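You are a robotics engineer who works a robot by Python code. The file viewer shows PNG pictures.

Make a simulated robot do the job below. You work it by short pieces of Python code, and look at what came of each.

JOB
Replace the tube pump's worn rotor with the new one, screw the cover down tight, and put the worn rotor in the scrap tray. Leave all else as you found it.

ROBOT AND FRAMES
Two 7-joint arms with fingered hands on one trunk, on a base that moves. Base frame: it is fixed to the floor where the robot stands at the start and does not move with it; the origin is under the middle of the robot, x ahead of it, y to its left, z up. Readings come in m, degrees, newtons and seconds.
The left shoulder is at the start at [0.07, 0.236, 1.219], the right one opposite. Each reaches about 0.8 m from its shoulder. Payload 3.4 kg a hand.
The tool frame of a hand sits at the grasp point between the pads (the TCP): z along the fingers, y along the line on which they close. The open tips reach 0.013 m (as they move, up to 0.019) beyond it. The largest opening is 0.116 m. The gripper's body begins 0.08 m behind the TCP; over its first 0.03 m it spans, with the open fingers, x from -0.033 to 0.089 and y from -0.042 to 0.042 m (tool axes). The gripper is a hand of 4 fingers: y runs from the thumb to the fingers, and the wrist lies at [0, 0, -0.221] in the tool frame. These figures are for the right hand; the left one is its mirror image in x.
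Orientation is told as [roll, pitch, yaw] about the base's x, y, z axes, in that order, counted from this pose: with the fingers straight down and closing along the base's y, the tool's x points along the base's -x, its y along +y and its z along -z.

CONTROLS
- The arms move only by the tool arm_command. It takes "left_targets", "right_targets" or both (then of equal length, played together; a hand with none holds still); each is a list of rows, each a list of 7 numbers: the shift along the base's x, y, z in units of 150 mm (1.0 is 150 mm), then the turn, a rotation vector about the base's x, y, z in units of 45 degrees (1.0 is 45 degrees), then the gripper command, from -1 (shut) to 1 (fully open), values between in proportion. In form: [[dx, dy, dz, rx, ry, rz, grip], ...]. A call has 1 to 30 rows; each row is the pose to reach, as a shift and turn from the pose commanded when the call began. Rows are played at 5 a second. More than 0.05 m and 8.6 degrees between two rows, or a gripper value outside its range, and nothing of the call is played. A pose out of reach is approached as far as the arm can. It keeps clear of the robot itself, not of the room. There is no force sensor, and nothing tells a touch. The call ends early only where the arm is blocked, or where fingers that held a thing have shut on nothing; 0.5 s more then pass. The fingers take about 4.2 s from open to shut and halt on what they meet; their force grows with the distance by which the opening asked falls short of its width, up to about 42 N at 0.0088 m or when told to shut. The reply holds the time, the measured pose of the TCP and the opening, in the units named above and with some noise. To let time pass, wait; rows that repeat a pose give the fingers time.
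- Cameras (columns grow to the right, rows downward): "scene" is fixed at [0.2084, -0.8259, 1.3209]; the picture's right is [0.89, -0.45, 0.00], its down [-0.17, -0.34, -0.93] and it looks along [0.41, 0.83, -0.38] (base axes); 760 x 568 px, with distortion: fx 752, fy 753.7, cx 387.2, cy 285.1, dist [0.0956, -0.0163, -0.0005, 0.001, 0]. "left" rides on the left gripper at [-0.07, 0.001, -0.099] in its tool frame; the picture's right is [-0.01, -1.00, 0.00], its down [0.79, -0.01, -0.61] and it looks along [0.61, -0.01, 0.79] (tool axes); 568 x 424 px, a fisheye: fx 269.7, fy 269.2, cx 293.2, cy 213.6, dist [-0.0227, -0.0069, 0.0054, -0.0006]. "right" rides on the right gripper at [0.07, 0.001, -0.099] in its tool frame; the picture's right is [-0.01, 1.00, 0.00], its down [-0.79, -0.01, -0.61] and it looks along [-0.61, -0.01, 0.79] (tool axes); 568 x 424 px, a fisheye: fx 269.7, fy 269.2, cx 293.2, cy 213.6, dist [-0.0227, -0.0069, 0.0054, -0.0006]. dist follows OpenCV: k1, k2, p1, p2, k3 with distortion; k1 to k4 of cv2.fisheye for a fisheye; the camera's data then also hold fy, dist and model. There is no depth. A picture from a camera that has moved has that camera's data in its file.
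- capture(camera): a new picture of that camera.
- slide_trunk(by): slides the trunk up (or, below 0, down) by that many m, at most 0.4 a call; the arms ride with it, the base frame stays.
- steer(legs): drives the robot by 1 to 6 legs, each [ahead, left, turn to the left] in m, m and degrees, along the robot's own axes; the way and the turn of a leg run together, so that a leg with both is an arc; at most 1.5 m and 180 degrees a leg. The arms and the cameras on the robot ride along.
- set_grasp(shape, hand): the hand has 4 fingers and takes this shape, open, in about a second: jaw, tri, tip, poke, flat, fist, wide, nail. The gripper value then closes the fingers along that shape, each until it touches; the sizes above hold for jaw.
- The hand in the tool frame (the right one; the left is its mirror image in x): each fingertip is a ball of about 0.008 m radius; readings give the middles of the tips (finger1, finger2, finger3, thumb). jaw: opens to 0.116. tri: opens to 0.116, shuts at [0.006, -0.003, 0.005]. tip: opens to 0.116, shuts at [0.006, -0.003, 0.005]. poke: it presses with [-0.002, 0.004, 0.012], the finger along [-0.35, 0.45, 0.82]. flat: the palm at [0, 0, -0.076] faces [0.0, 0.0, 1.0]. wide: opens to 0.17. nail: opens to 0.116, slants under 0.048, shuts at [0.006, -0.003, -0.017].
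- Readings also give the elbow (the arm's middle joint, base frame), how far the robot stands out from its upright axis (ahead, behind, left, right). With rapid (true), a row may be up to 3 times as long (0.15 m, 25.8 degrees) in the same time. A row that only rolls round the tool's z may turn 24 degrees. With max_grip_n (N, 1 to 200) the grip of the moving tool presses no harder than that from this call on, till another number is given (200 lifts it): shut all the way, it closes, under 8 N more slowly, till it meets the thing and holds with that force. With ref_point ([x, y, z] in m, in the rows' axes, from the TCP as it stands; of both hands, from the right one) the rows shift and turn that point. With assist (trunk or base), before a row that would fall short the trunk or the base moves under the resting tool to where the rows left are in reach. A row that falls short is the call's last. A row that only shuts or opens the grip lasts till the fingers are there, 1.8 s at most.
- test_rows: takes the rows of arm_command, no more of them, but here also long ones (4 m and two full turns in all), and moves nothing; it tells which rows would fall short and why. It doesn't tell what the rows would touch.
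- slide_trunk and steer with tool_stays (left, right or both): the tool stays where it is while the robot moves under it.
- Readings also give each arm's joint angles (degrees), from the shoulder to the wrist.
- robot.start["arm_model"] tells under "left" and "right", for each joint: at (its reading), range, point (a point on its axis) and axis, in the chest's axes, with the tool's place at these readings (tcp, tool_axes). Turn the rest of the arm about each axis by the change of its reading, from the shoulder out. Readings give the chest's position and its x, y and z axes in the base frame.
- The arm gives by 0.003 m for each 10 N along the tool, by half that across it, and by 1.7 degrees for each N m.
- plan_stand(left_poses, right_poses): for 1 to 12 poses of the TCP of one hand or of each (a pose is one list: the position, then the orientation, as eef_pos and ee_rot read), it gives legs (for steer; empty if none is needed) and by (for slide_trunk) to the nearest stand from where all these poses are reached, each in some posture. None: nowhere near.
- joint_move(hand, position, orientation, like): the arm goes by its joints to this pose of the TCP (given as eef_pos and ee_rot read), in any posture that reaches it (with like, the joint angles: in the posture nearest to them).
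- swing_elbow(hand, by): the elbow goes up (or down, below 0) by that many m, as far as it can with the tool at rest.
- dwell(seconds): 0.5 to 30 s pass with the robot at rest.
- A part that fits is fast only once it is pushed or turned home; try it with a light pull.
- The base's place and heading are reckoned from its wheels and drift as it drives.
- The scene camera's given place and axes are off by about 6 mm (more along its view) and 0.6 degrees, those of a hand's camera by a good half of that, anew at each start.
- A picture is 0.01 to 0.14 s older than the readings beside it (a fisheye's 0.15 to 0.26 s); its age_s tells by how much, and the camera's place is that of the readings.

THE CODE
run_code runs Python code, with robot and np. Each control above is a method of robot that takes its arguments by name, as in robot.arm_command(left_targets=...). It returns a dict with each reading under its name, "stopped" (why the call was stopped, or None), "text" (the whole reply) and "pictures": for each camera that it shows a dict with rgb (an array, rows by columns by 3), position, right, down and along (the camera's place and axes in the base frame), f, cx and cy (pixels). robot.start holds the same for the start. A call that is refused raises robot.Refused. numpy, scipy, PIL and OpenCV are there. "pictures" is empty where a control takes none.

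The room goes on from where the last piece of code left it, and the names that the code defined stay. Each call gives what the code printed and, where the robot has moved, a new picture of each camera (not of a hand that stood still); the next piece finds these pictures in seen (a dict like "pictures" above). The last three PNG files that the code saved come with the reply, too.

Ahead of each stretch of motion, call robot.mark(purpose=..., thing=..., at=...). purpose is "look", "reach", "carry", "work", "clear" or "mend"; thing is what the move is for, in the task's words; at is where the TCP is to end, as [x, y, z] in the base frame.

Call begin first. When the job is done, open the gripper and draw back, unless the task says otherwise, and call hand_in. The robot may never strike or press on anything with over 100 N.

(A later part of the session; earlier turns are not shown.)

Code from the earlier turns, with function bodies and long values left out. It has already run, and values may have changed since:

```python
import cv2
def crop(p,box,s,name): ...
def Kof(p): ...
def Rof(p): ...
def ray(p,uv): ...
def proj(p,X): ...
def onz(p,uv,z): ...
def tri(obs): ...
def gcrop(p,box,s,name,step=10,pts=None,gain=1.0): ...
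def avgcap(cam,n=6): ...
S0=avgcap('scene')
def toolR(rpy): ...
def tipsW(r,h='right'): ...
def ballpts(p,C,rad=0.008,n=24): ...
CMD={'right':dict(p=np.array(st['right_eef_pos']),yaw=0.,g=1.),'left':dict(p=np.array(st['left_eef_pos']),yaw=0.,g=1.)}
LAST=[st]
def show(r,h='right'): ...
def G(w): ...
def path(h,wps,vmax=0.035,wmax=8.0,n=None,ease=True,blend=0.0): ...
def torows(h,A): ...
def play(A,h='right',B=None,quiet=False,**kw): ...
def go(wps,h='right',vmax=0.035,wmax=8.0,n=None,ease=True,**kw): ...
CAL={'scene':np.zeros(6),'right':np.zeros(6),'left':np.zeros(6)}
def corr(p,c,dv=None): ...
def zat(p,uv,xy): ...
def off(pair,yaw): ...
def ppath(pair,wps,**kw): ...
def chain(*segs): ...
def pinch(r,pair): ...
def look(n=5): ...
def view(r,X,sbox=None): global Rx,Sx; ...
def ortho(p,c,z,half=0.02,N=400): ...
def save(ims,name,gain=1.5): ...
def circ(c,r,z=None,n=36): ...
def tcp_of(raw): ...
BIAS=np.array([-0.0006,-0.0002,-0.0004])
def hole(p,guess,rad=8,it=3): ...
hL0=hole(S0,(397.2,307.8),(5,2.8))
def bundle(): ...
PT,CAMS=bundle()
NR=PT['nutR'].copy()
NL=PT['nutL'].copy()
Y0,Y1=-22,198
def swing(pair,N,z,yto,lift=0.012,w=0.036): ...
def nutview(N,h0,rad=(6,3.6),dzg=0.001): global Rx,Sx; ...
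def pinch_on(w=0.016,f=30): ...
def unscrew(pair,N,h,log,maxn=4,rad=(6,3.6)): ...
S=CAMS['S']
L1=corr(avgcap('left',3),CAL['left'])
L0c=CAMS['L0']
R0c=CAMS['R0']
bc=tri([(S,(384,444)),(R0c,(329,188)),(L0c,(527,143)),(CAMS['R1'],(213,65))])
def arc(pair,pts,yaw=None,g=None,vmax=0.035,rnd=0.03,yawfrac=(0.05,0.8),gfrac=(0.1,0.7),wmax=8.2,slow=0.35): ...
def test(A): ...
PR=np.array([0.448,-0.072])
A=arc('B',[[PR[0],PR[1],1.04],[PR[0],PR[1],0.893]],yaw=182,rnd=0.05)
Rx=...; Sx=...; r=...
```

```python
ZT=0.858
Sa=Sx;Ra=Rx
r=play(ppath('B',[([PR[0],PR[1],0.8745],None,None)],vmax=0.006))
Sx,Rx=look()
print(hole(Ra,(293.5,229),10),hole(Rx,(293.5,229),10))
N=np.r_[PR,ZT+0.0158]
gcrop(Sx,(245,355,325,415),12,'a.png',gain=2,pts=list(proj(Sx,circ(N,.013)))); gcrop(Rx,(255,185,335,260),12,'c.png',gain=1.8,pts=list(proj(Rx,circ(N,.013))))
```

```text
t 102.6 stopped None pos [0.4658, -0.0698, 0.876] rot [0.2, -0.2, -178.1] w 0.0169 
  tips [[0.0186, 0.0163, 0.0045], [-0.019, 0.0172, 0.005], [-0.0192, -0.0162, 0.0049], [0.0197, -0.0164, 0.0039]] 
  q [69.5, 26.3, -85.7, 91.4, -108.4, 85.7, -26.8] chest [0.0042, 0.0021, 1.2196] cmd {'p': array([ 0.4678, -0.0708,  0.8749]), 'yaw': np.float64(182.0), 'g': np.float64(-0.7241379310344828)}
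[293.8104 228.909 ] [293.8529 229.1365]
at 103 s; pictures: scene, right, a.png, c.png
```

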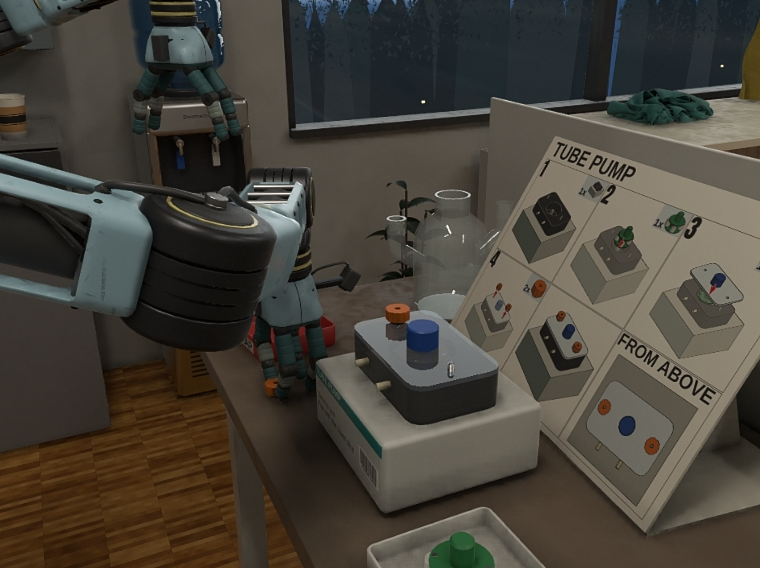

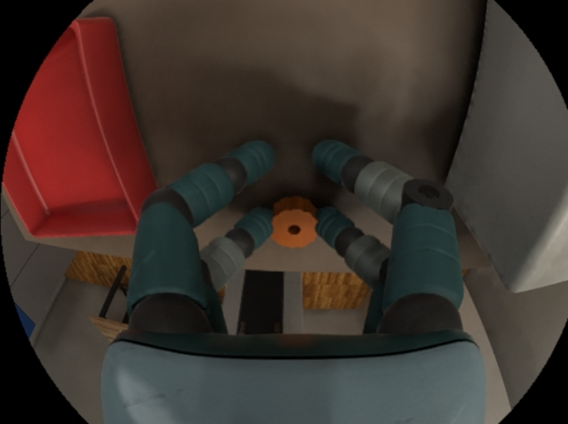

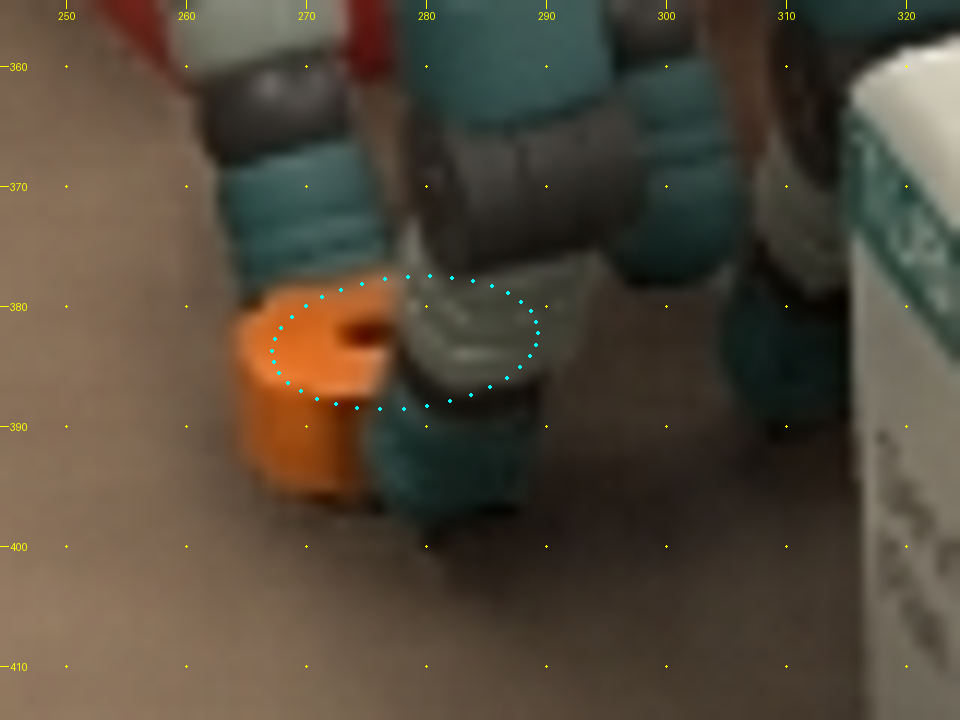

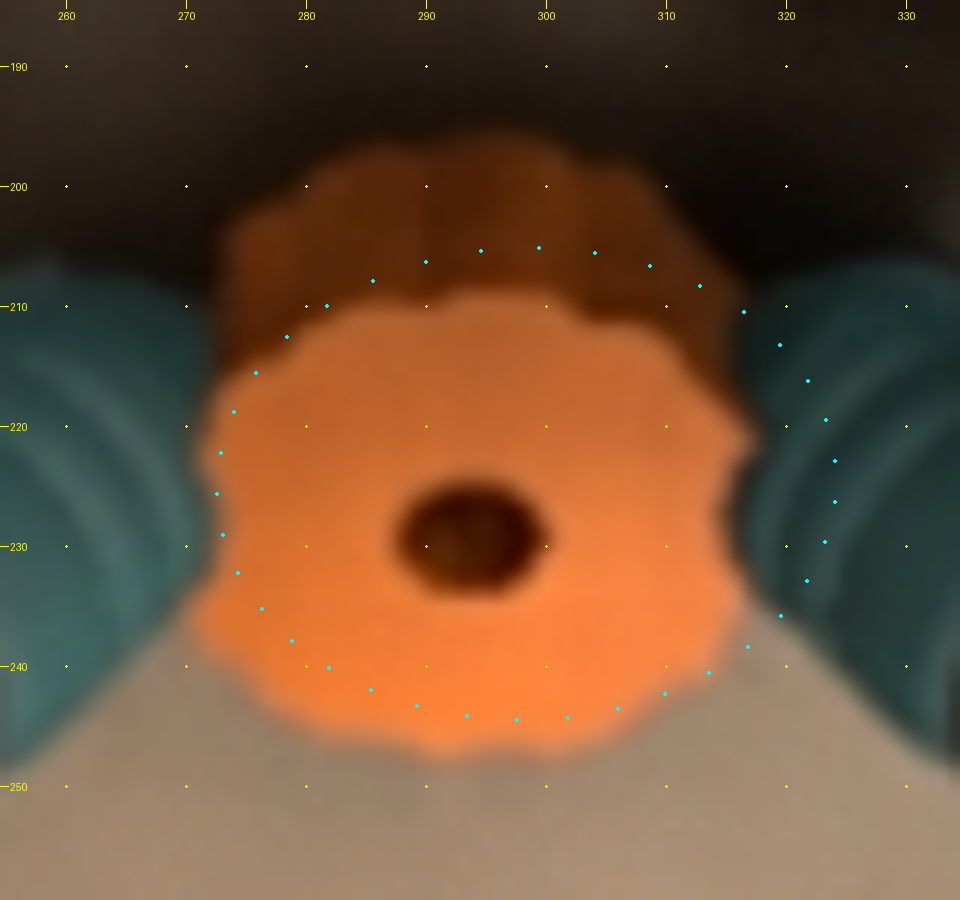

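```python
PLACE={'R':dict(CMD['right'])}
robot.mark(purpose='clear',thing='near thumb nut',at=list(CMD['right']['p']))
r=go([(None,None,G(0.036))],n=1,ease=False)
Sx,Rx=look(3); PLACE['Rimg']=hole(Rx,(293.5,229),10); print(PLACE['Rimg'])
gcrop(Rx,(235,165,355,280),7,'c.png',gain=1.8)
robot.mark(purpose='reach',thing="the cover's far thumb nut",at=list(NL-off('A',Y0)))
A=arc('A',[np.r_[(CMD['right']['p']+off('A',182)+BIAS)[:2],1.05],[NL[0],NL[1],1.05],[NL[0],NL[1],1.016]],yaw=Y0,rnd=0.05,yawfrac=(0.28,0.92),wmax=15)
if test(A):
    r=play(A,rapid=True); view(r,NL); print(hole(Rx,proj(Rx,NL),10),proj(Rx,NL),pinch(r,'A'))
```

```text
t 103.8 stopped None pos [0.4663, -0.0702, 0.8754] rot [0.2, -0.2, -178.1] w 0.035 
  tips [[0.0186, 0.0259, 0.0039], [-0.0187, 0.0171, 0.0019], [-0.0189, -0.0182, 0.0016], [0.0189, -0.0266, 0.0049]] 
  q [69.4, 26.5, -85.8, 91.5, -108.5, 85.6, -26.8] chest [0.0045, 0.0021, 1.2196] cmd {'p': array([ 0.4678, -0.0708,  0.8749]), 'yaw': np.float64(182.0), 'g': np.float64(-0.3793103448275863)}
[294.0748 233.6593]
22 every row is in reach
t 108.8 stopped None pos [0.5654, -0.1913, 1.0165] rot [0.1, 0.1, -21.8] w 0.0362 
  tips [[0.0186, 0.0259, 0.0039], [-0.0192, 0.0266, 0.0041], [-0.0189, -0.0262, 0.0053], [0.0189, -0.0266, 0.0049]] 
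  q [81.2, 32.8, -72.2, 74.6, -100.7, 100.3, 151.7] chest [0.004, 0.0014, 1.219] cmd {'p': array([ 0.5666, -0.1917,  1.0164]), 'yaw': np.float64(-22.0), 'g': np.float64(-0.3793103448275863)}
[291.6622 144.7183] [291.3731 140.9926] [ 0.5479 -0.1847  1.0121]
at 109 s; pictures: scene, right, c.png, a.png, b.png
```

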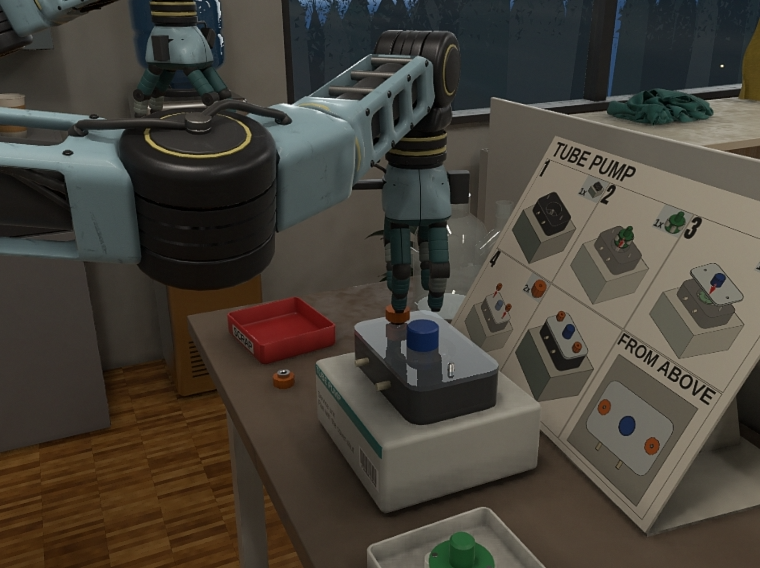

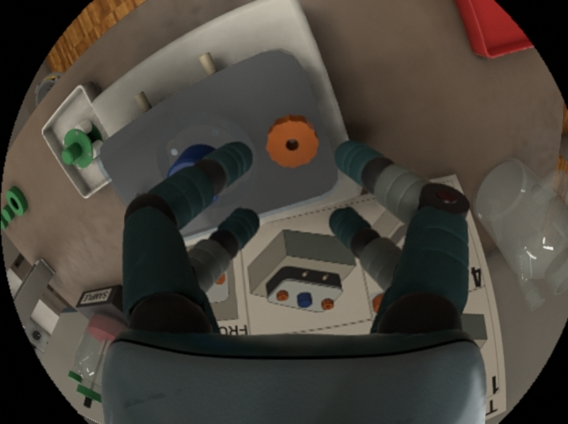

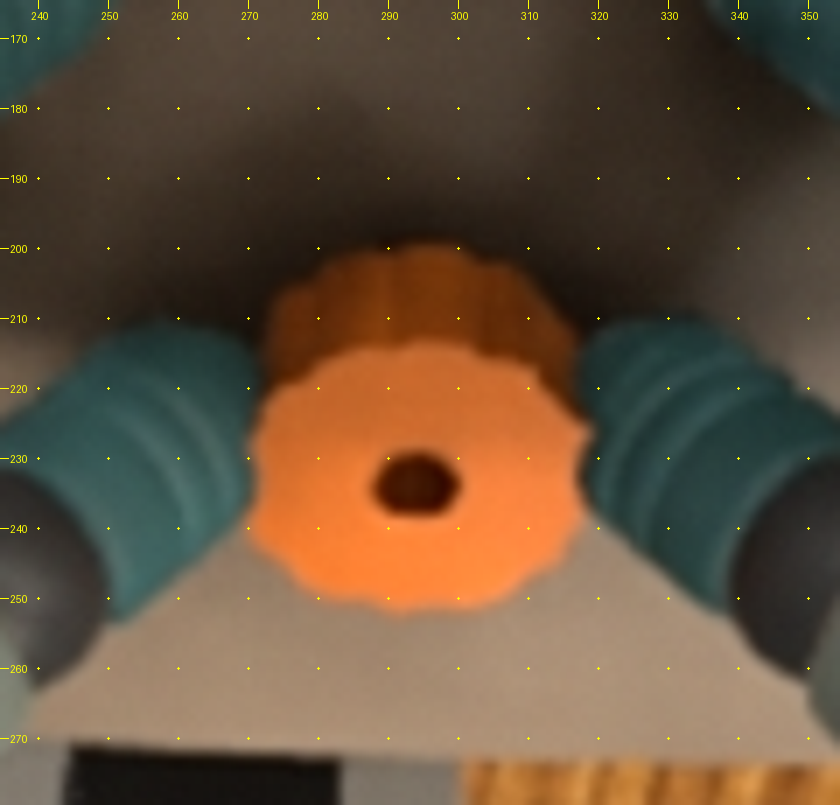

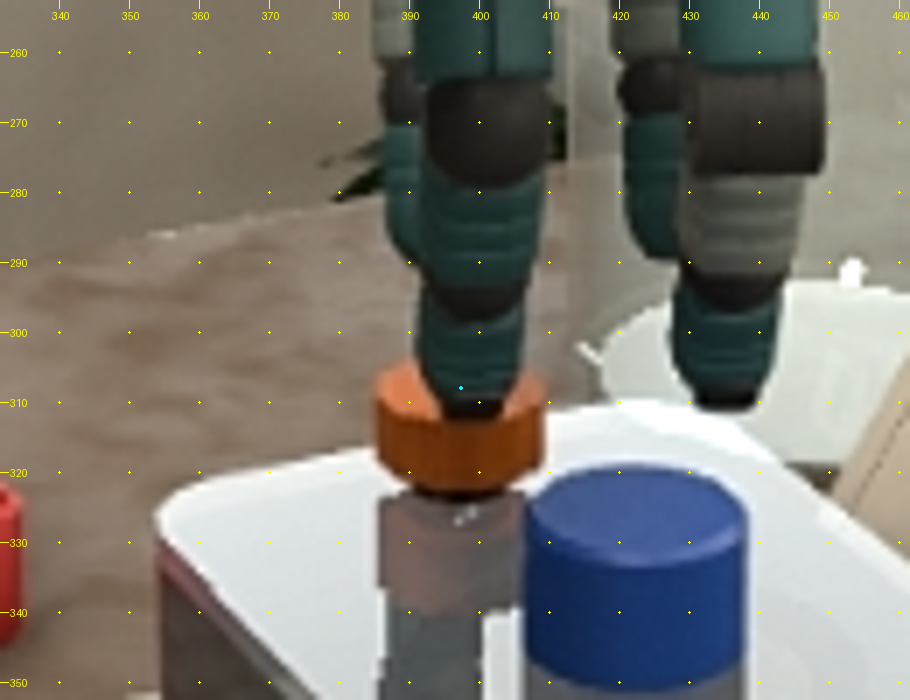

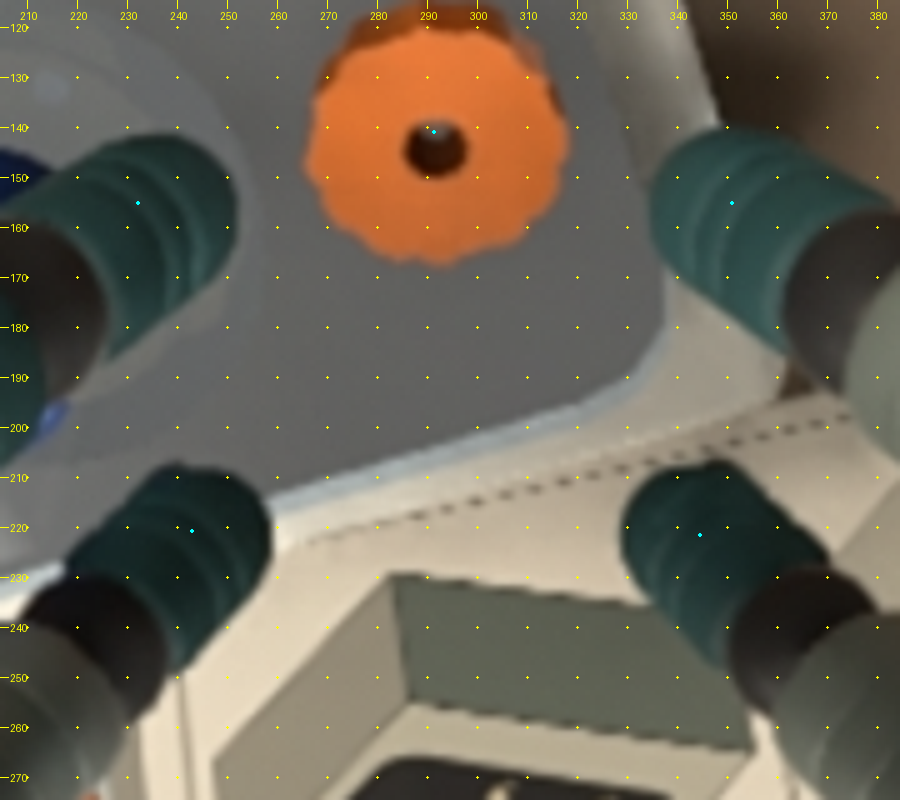

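```python
gcrop(Sx,(255,355,315,405),14,'a.png',gain=2)
Lx=corr(avgcap('left',3),CAL['left']); print(proj(Lx,[0.455,-0.07,0.87]))
gcrop(Lx,(390,170,500,280),7,'b.png',gain=1.5)
print(onz(Sx,(283.3,372.5),ZT+0.016))
print('nutL by hand cam',onz(Rx,(291.7,144.2),NL[2]),NL,tcp_of(avgcap('right',1)))
```

```text
[423.5358 229.8607]
[ 0.4617 -0.051   0.874 ]
nutL by hand cam [ 0.55   -0.1853  0.9955] [ 0.5483 -0.1848  0.9955] (array([ 0.5665, -0.1919,  1.0174]), array([ -0.0494,  -0.0134, -21.8904]))
at 109 s; pictures: a.png, b.png
```

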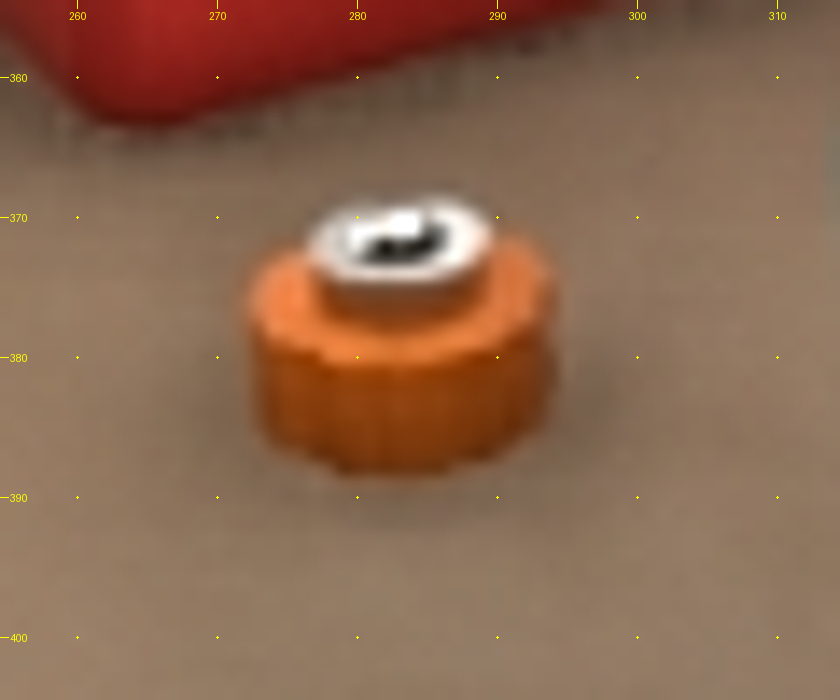

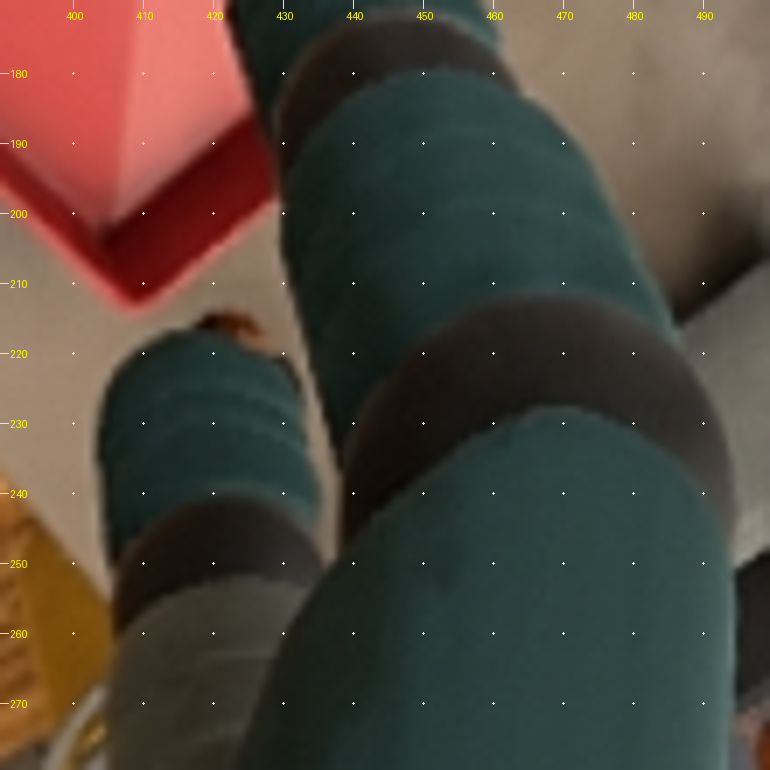

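```python
NL=np.array([0.5491,-0.1852,0.9955])
r=play(ppath('A',[([NL[0],NL[1],0.9957],None,None)],vmax=0.008,n=4))
Rx=corr(avgcap('right',2),CAL['right']); print(hole(Rx,(292,160),11),proj(Rx,tipsW(r)))
robot.mark(purpose='work',thing="unscrew the cover's far thumb nut",at=list(NL-off('A',Y1)))
r=pinch_on(); show(r)
Rg=corr(avgcap('right',2),CAL['right']); gcrop(Rg,(205,100,385,260),5,'c.png',gain=1.6)
r=play(ppath('A',[([NL[0],NL[1],0.9963],Y1,None)],wmax=8.3))
LOGL=[float(nutview(NL,hL0,(5,2.8)))]
```

```text
t 110.3 stopped None pos [0.5651, -0.1913, 0.9963] rot [0.0, 0.1, -21.8] w 0.0362 
  tips [[0.0186, 0.0259, 0.0039], [-0.0192, 0.0266, 0.0041], [-0.0189, -0.0262, 0.0053], [0.0189, -0.0266, 0.0049]] 
  q [79.3, 32.9, -73.0, 74.5, -101.7, 98.1, 151.3] chest [0.004, 0.0014, 1.219] cmd {'p': array([ 0.5673, -0.1921,  0.9961]), 'yaw': np.float64(-22.0), 'g': np.float64(-0.3793103448275863)}
[292.1875 160.8587] [[351.4275 156.3871]
 [344.6696 222.8123]
 [242.766  221.7958]
 [232.1816 156.0582]]
t 111.7 stopped None pos [0.5647, -0.1912, 0.9947] rot [0.1, 0.1, -21.8] w 0.0219 
  tips [[0.0197, 0.0155, 0.0029], [-0.0192, 0.0059, -0.0003], [-0.0187, -0.0036, -0.0012], [0.0192, -0.0173, 0.0031]] 
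  q [79.2, 33.0, -73.0, 74.6, -101.7, 98.0, 151.4] chest [0.0041, 0.0013, 1.219] cmd {'p': array([ 0.5673, -0.1921,  0.9961]), 'yaw': np.float64(-22.0), 'g': np.float64(-0.7241379310344828)}
t 118.1 stopped None pos [0.5319, -0.1894, 0.9952] rot [-0.2, 0.0, -161.6] w 0.0213 
  tips [[0.0192, 0.0167, 0.0033], [-0.0192, 0.0059, -0.0003], [-0.0187, -0.0036, -0.0012], [0.0183, -0.0174, 0.0034]] 
  q [82.6, 39.9, -79.5, 87.0, -96.1, 95.2, -62.1] chest [0.0045, -0.0, 1.2187] cmd {'p': array([ 0.5316, -0.1909,  0.9967]), 'yaw': np.float64(198.0), 'g': np.float64(-0.7241379310344828)}
rise mm 3.4857571028963363 [-1.9975 -3.0155]
at 118 s; pictures: scene, right, c.png, a.png, b.png
```

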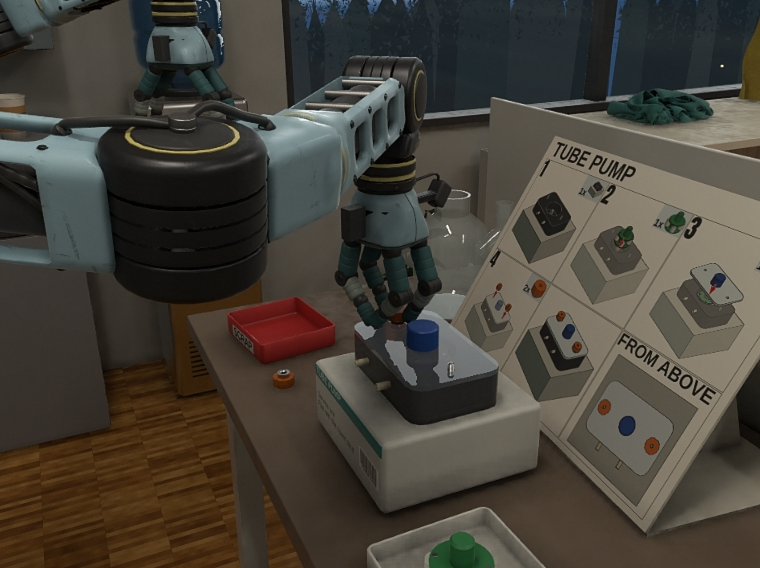

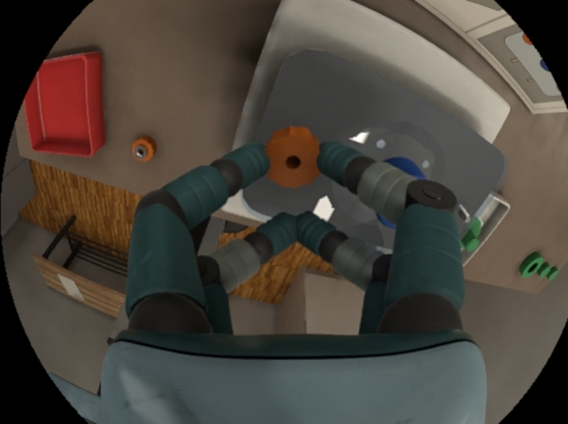

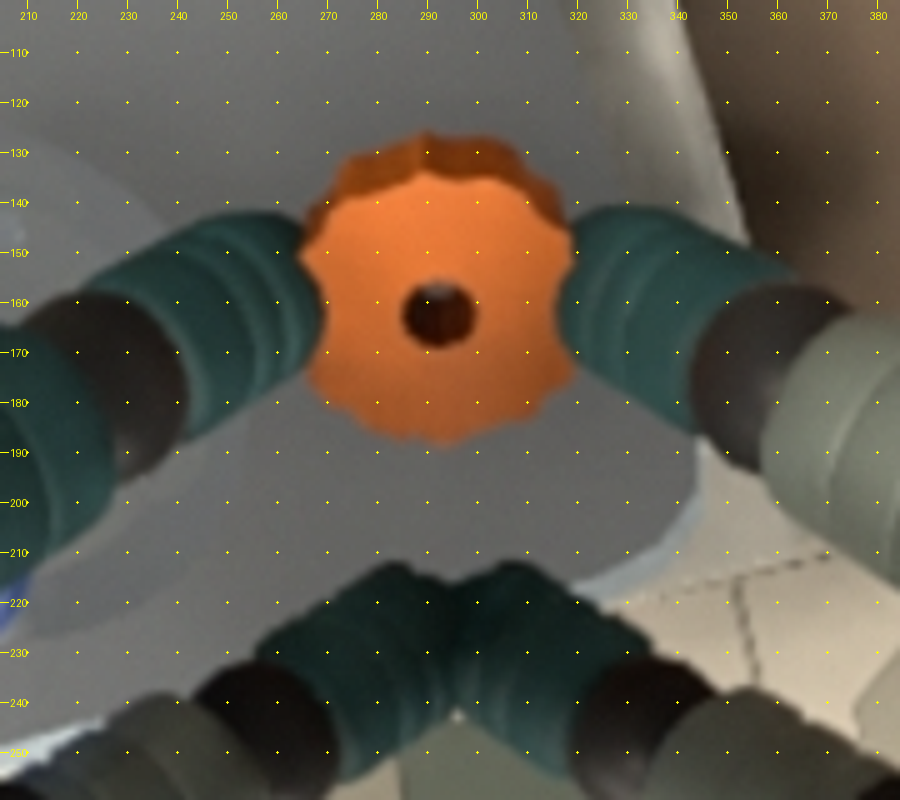

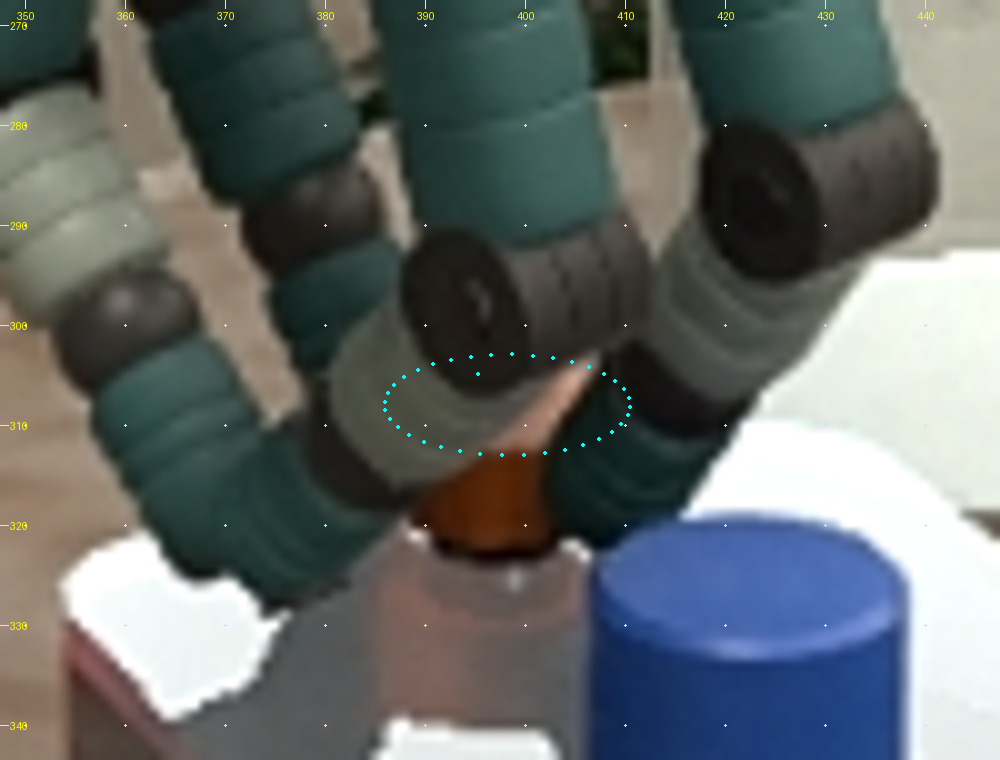

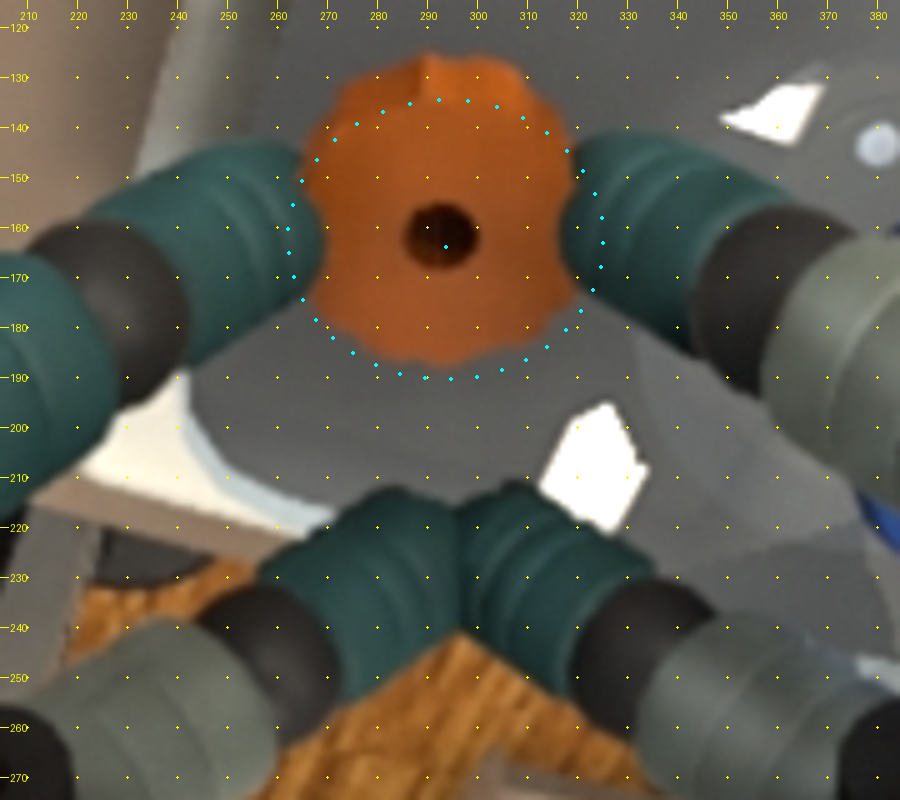

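```python
def edge_v(p,u0,u1,v0,v1):
    a=np.asarray(p['rgb'],float)[v0:v1,u0:u1].mean(1); return np.round(a.T).astype(int)
print(edge_v(S0,394,400,314,330));print(edge_v(Sx,394,400,314,330))
SL=[Sx]
r=go([(None,None,G(0.036))],n=1,ease=False)
Rx=corr(avgcap('right',2),CAL['right']); gcrop(Rx,(205,100,385,260),5,'b.png',gain=1.6)
```

```text
[[82 82 82 81 80 79 77 76 69 26 20 49 54 56 52 59]
 [36 39 40 38 38 38 37 38 40  9 12 45 49 50 45 50]
 [ 5  8  9  8  8  8  8 12 20  0  9 43 48 48 43 47]]
[[40 40 41 41 41 41 41 41 30 11 31 54 54 49 49 52]
 [21 18 18 18 18 17 18 20 16  3 26 49 48 43 43 44]
 [ 9  4  3  4  4  3  4  8  7  1 24 47 46 41 40 41]]
t 119.3 stopped None pos [0.5303, -0.1896, 0.9976] rot [-0.1, -0.1, -161.7] w 0.0365 
  tips [[0.0191, 0.0263, 0.0043], [-0.0188, 0.025, 0.0037], [-0.0192, -0.0249, 0.0037], [0.0183, -0.026, 0.0041]] 
  q [82.5, 39.8, -79.5, 86.8, -96.0, 95.2, -62.1] chest [0.0032, -0.0001, 1.219] cmd {'p': array([ 0.5316, -0.1909,  0.9967]), 'yaw': np.float64(198.0), 'g': np.float64(-0.3793103448275863)}
at 119 s; pictures: scene, right, b.png
```

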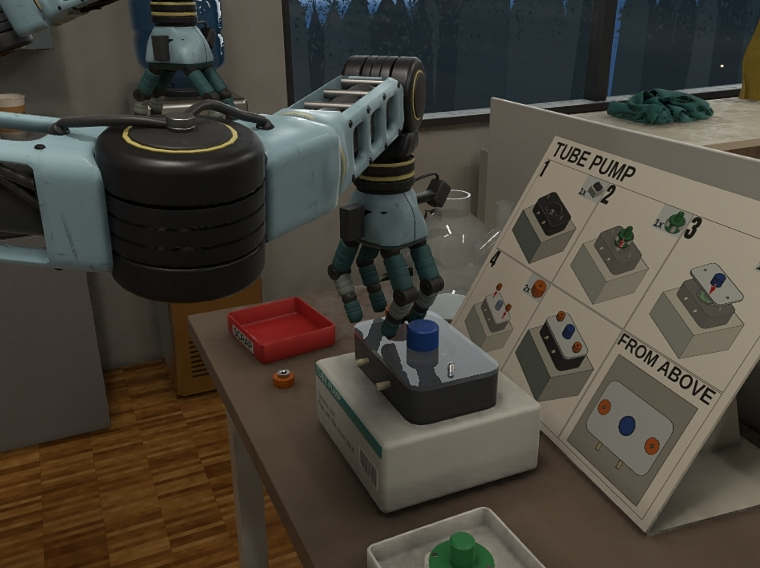

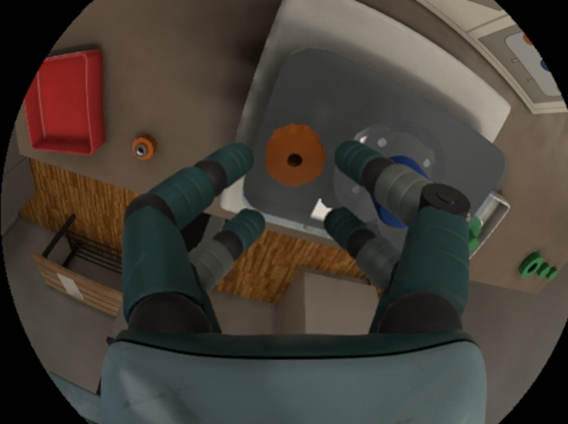

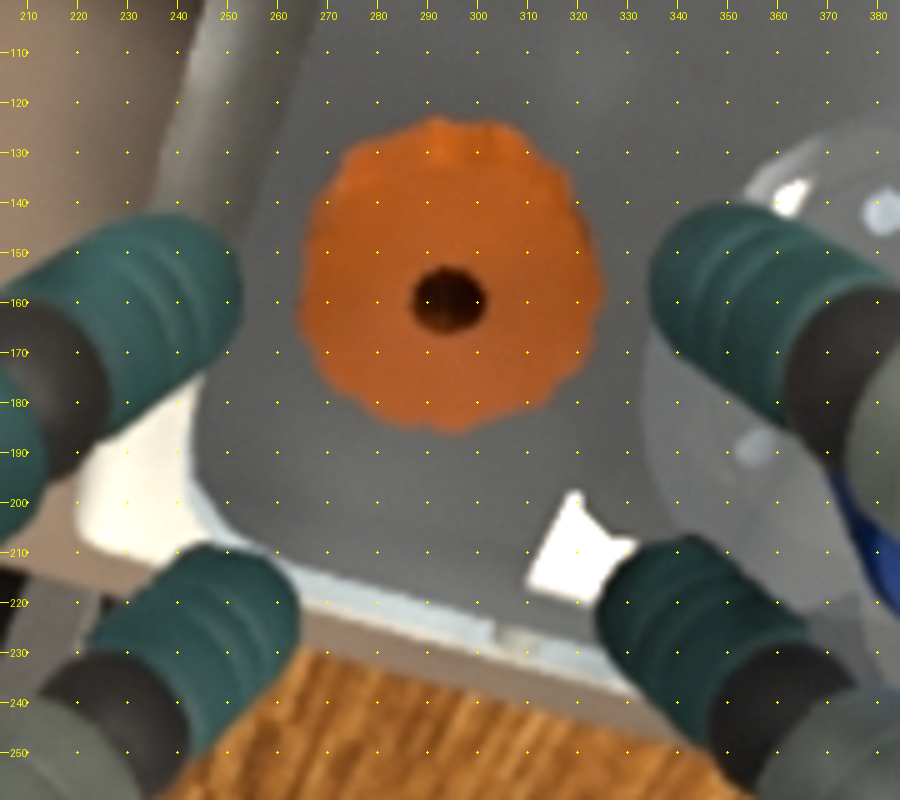

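```python
def gap(r,pair,h='right'):
    T=np.array(r[h+'_fingertips']); i,j={'A':(0,3),'B':(1,2)}[pair]; return round(T[i,1]-T[j,1]-0.016,4), round((T[i,2]+T[j,2])/2,4)
def release(pair,w=0.036):
    if abs(CMD['right']['g']-G(w))<1e-6: return LAST[0]
    r=go([(None,None,G(w))],n=1,ease=False,quiet=True); print(' opened',gap(r,pair))
    if gap(r,pair)[0]<w-0.006: raise RuntimeError('pair did not open')
    return r
def swing(pair,N,z,yto,lift=0.012,w=0.036):
    y=CMD['right']['yaw']; s=np.sign(yto-y)
    release(pair,w)
    A=chain((pair,[([N[0],N[1],z+lift],y+s*14,None)],dict(n=2,ease=False)),
            (pair,[(None,yto-s*16,None)],dict(wmax=16,ease=False)),
            (pair,[([N[0],N[1],z+lift*.8],yto,None)],dict(n=2,ease=False)),
            (pair,[([N[0],N[1],z],yto,None)],dict(n=2,ease=False)))
    return play(A,rapid=True,quiet=True)
def hc(box,s=4,cam='right',n=2):
    a=avgcap(cam,n)['rgb'][box[1]:box[3],box[0]:box[2]]; return cv2.resize(a,None,fx=s,fy=s,interpolation=cv2.INTER_CUBIC)
BA=(248,115,338,205); SB=(367,285,427,345)
def strokeL(k,w,f,pull=0.0006):
    z=NL[2]+k*0.000611
    swing('A',NL,z,Y0); r=pinch_on(w,f); print(k,'closed',gap(r,'A'),gap(r,'B'),r['right_gripper_width']); a=hc(BA)
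    r=play(ppath('A',[([NL[0],NL[1],z+pull],Y1,None)],wmax=8.3),quiet=True); print(' turned',gap(r,'A'),gap(r,'B'),r['right_gripper_width'])
    return np.hstack([a,hc(BA),hc(SB,6,'scene')])
ims=[strokeL(1,0.021,10)]
save([np.vstack(ims)],'a.png',1.7)
```

```text
1 closed (np.float64(0.0203), np.float64(0.0044)) (np.float64(0.002), np.float64(0.0023)) 0.0204
 turned (np.float64(0.0209), np.float64(0.0046)) (np.float64(0.0075), np.float64(0.002)) 0.0204
at 131 s; pictures: scene, right, a.png
```

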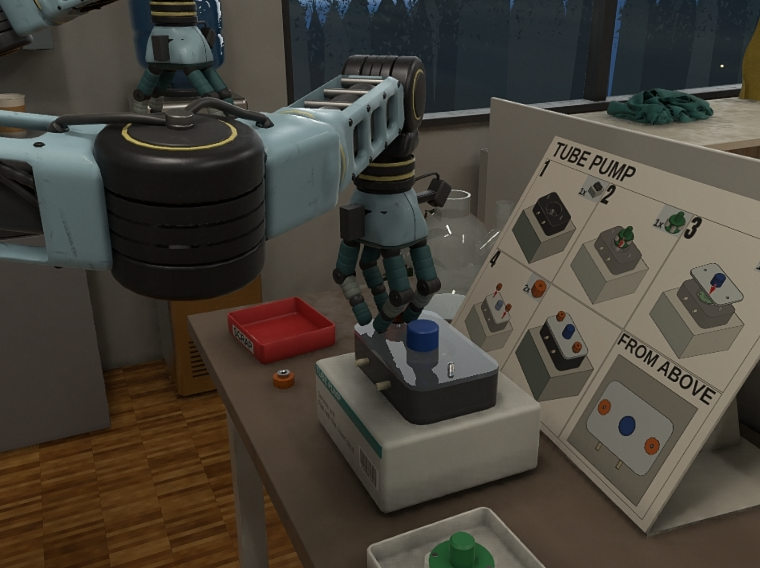

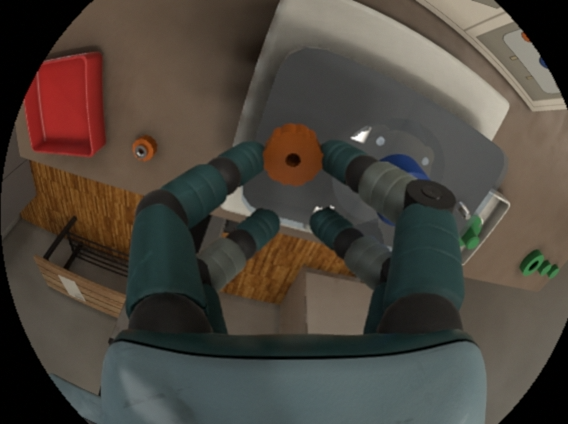

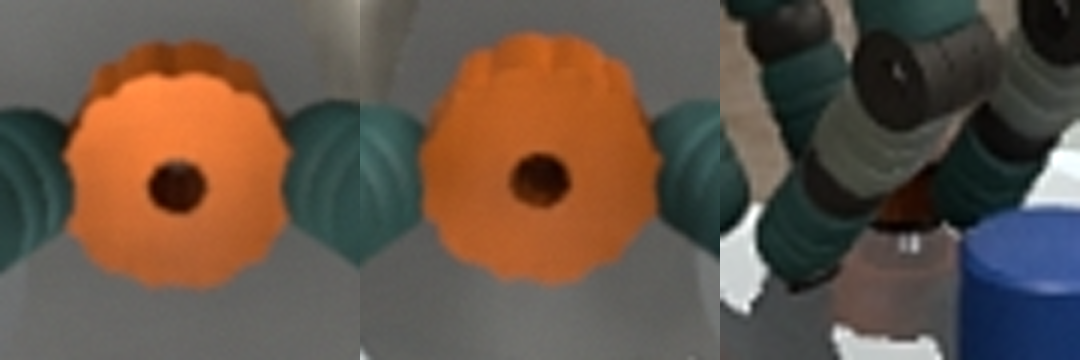

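```python
ims=[]
for k in range(2,7):
    ims.append(strokeL(k,0.021,10,0.0006 if k<6 else 0.0026))
save([np.vstack(ims[-4:])],'a.png',1.7)
Sx,Rx=look(3)
gcrop(Sx,(367,285,427,345),14,'b.png',gain=2,pts=list(proj(Sx,circ(NL-[0.0008,0,0],.0075,0.9798+0.0043))))
```

```text
opened (np.float64(0.0351), np.float64(0.0046))
2 closed (np.float64(0.0198), np.float64(0.004)) (np.float64(-0.0026), np.float64(0.001)) 0.0204
 turned (np.float64(0.023), np.float64(0.0049)) (np.float64(0.0157), np.float64(0.0042)) 0.0222
 opened (np.float64(0.0366), np.float64(0.0054))
3 closed (np.float64(0.0216), np.float64(0.0042)) (np.float64(0.0002), np.float64(0.0014)) 0.0207
 turned (np.float64(0.0218), np.float64(0.0045)) (np.float64(0.0185), np.float64(0.0036)) 0.0213
 opened (np.float64(0.0356), np.float64(0.0046))
4 closed (np.float64(0.0205), np.float64(0.0042)) (np.float64(0.0025), np.float64(0.0022)) 0.02
 turned (np.float64(0.0239), np.float64(0.0042)) (np.float64(0.0165), np.float64(0.0046)) 0.0222
 opened (np.float64(0.036), np.float64(0.0049))
5 closed (np.float64(0.0218), np.float64(0.0044)) (np.float64(0.0012), np.float64(0.0008)) 0.0203
 turned (np.float64(0.022), np.float64(0.0049)) (np.float64(0.0193), np.float64(0.0039)) 0.0204
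 opened (np.float64(0.0372), np.float64(0.0052))
6 closed (np.float64(0.0192), np.float64(0.004)) (np.float64(0.0004), np.float64(0.001)) 0.0207
 turned (np.float64(0.0241), np.float64(0.0045)) (np.float64(0.018), np.float64(0.0041)) 0.0207
at 196 s; pictures: scene, right, a.png, b.png
```

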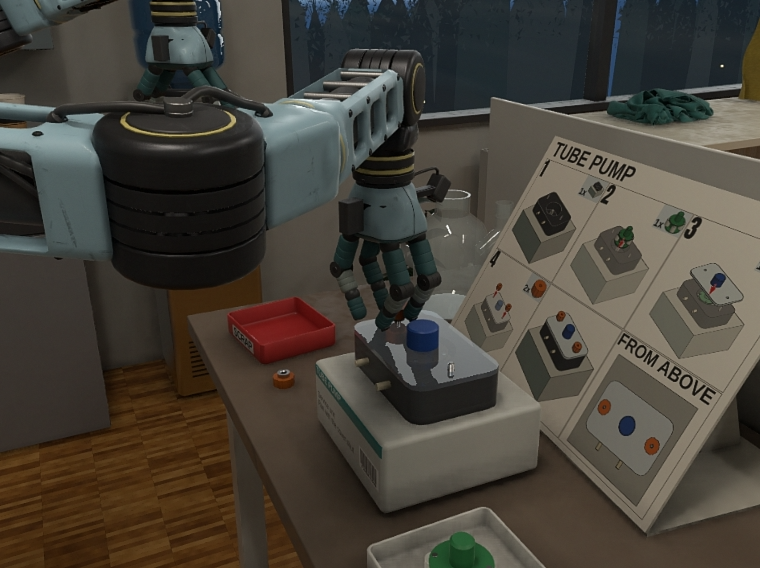

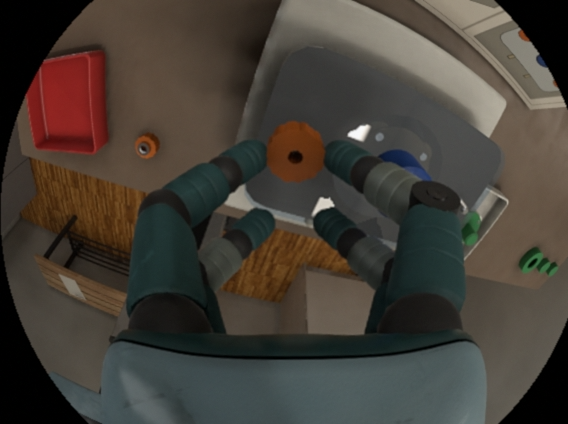

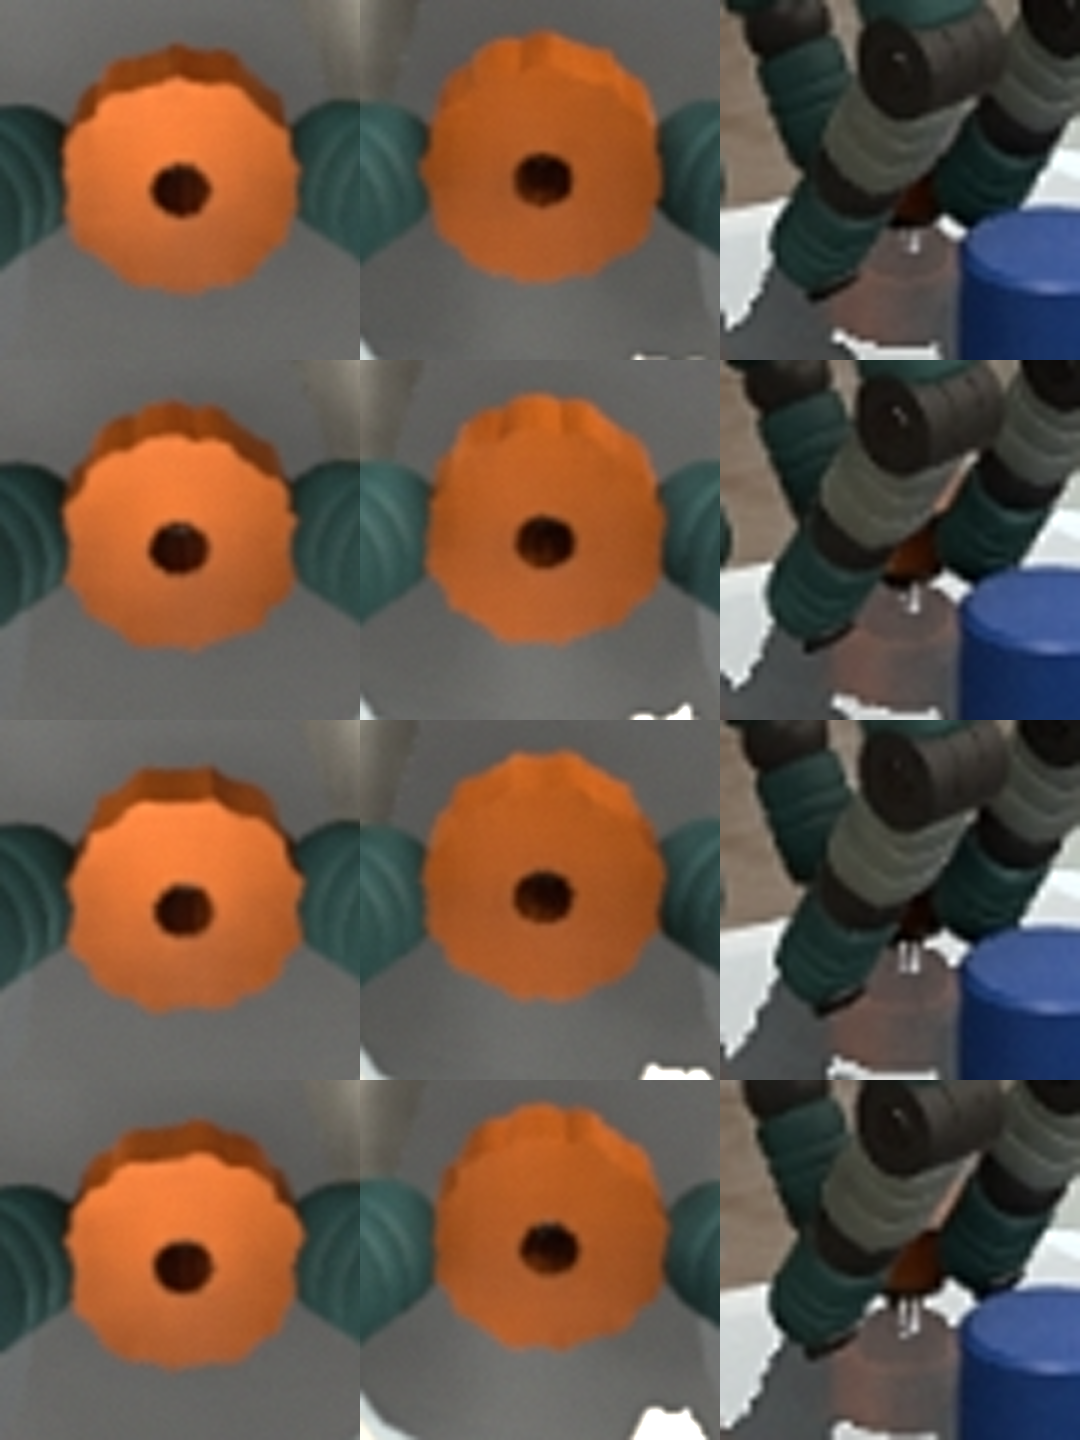

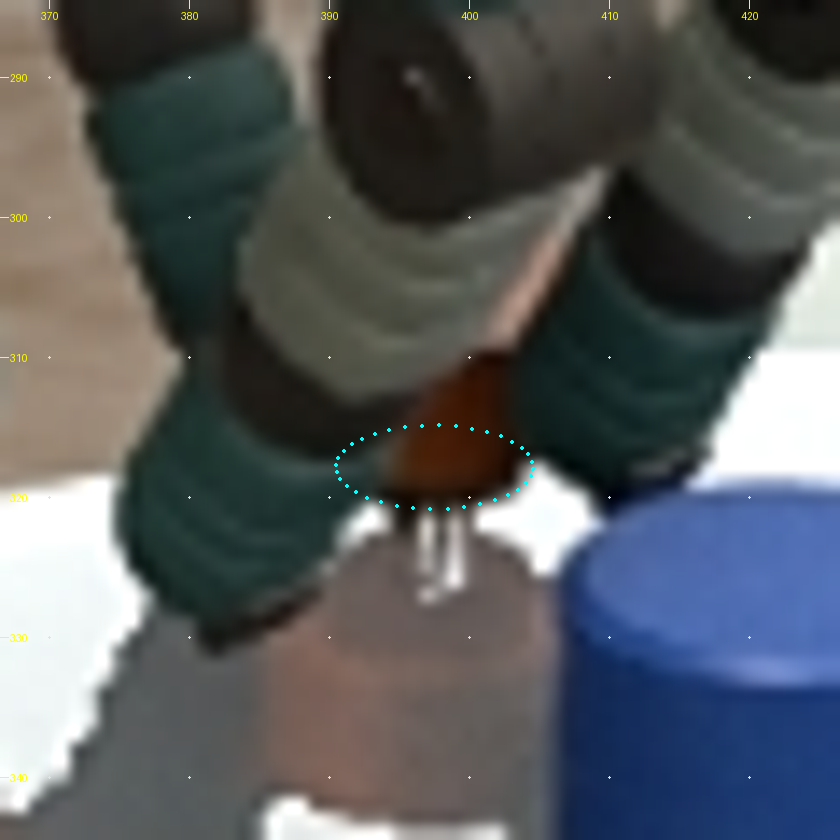

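```python
print(edge_v(S0,399,402,305,326));print(edge_v(Sx,399,402,305,326))
print(proj(S,NL+[0,0,.001])-proj(S,NL))
```

```text
[[159 161 143 117 149 161 160 160 110  85  85  86  84  83  82  80  78  69
   30  26  58]
 [ 94  96  81  57  87  95  94  98  56  38  41  42  40  39  39  38  40  39
   13  18  54]
 [ 61  63  50  31  54  60  58  63  23   6   9  10   9   9   9   9  13  19
    3  14  52]]
[[47 43 46 51 51 34 27 27 28 29 30 30 31 30 24 19 65 94 65 68 74]
 [49 44 46 50 48 27 15 12 11 12 12 12 13 13 12 13 62 91 62 64 71]
 [44 40 42 46 44 23 10  4  2  2  3  3  3  5  5  9 60 89 60 64 70]]
[ 0.0018 -0.8639]
at 196 s; pictures: none, as the robot has not moved
```

```python
im=strokeL(5.6,0.017,12,0.003)
save([im],'a.png',1.7)
Sx,Rx=look(3);print(edge_v(Sx,399,402,303,326))
gcrop(Sx,(367,285,427,345),14,'b.png',gain=2,pts=list(proj(Sx,circ(NL-[0.0008,0,0],.0075,0.9798+0.0043))))
```

```text
opened (np.float64(0.037), np.float64(0.0042))
5.6 closed (np.float64(0.0199), np.float64(0.0034)) (np.float64(-0.0031), np.float64(-0.0)) 0.0192
 turned (np.float64(0.0217), np.float64(0.0054)) (np.float64(0.0097), np.float64(0.0031)) 0.0177
[[ 41  46  43  43  49  45  34  22  22  24  26  26  27  26  16  13  63 104
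   97  93 106 111 106]
 [ 42  47  43  43  48  42  27  11   8   9   9   9  10  12   7  10  63 104
   98  93 106 111 106]
 [ 39  44  40  40  45  40  24   6   2   2   2   2   3   5   2   7  61 102
   95  91 105 110 106]]
at 209 s; pictures: scene, right, a.png, b.png
```

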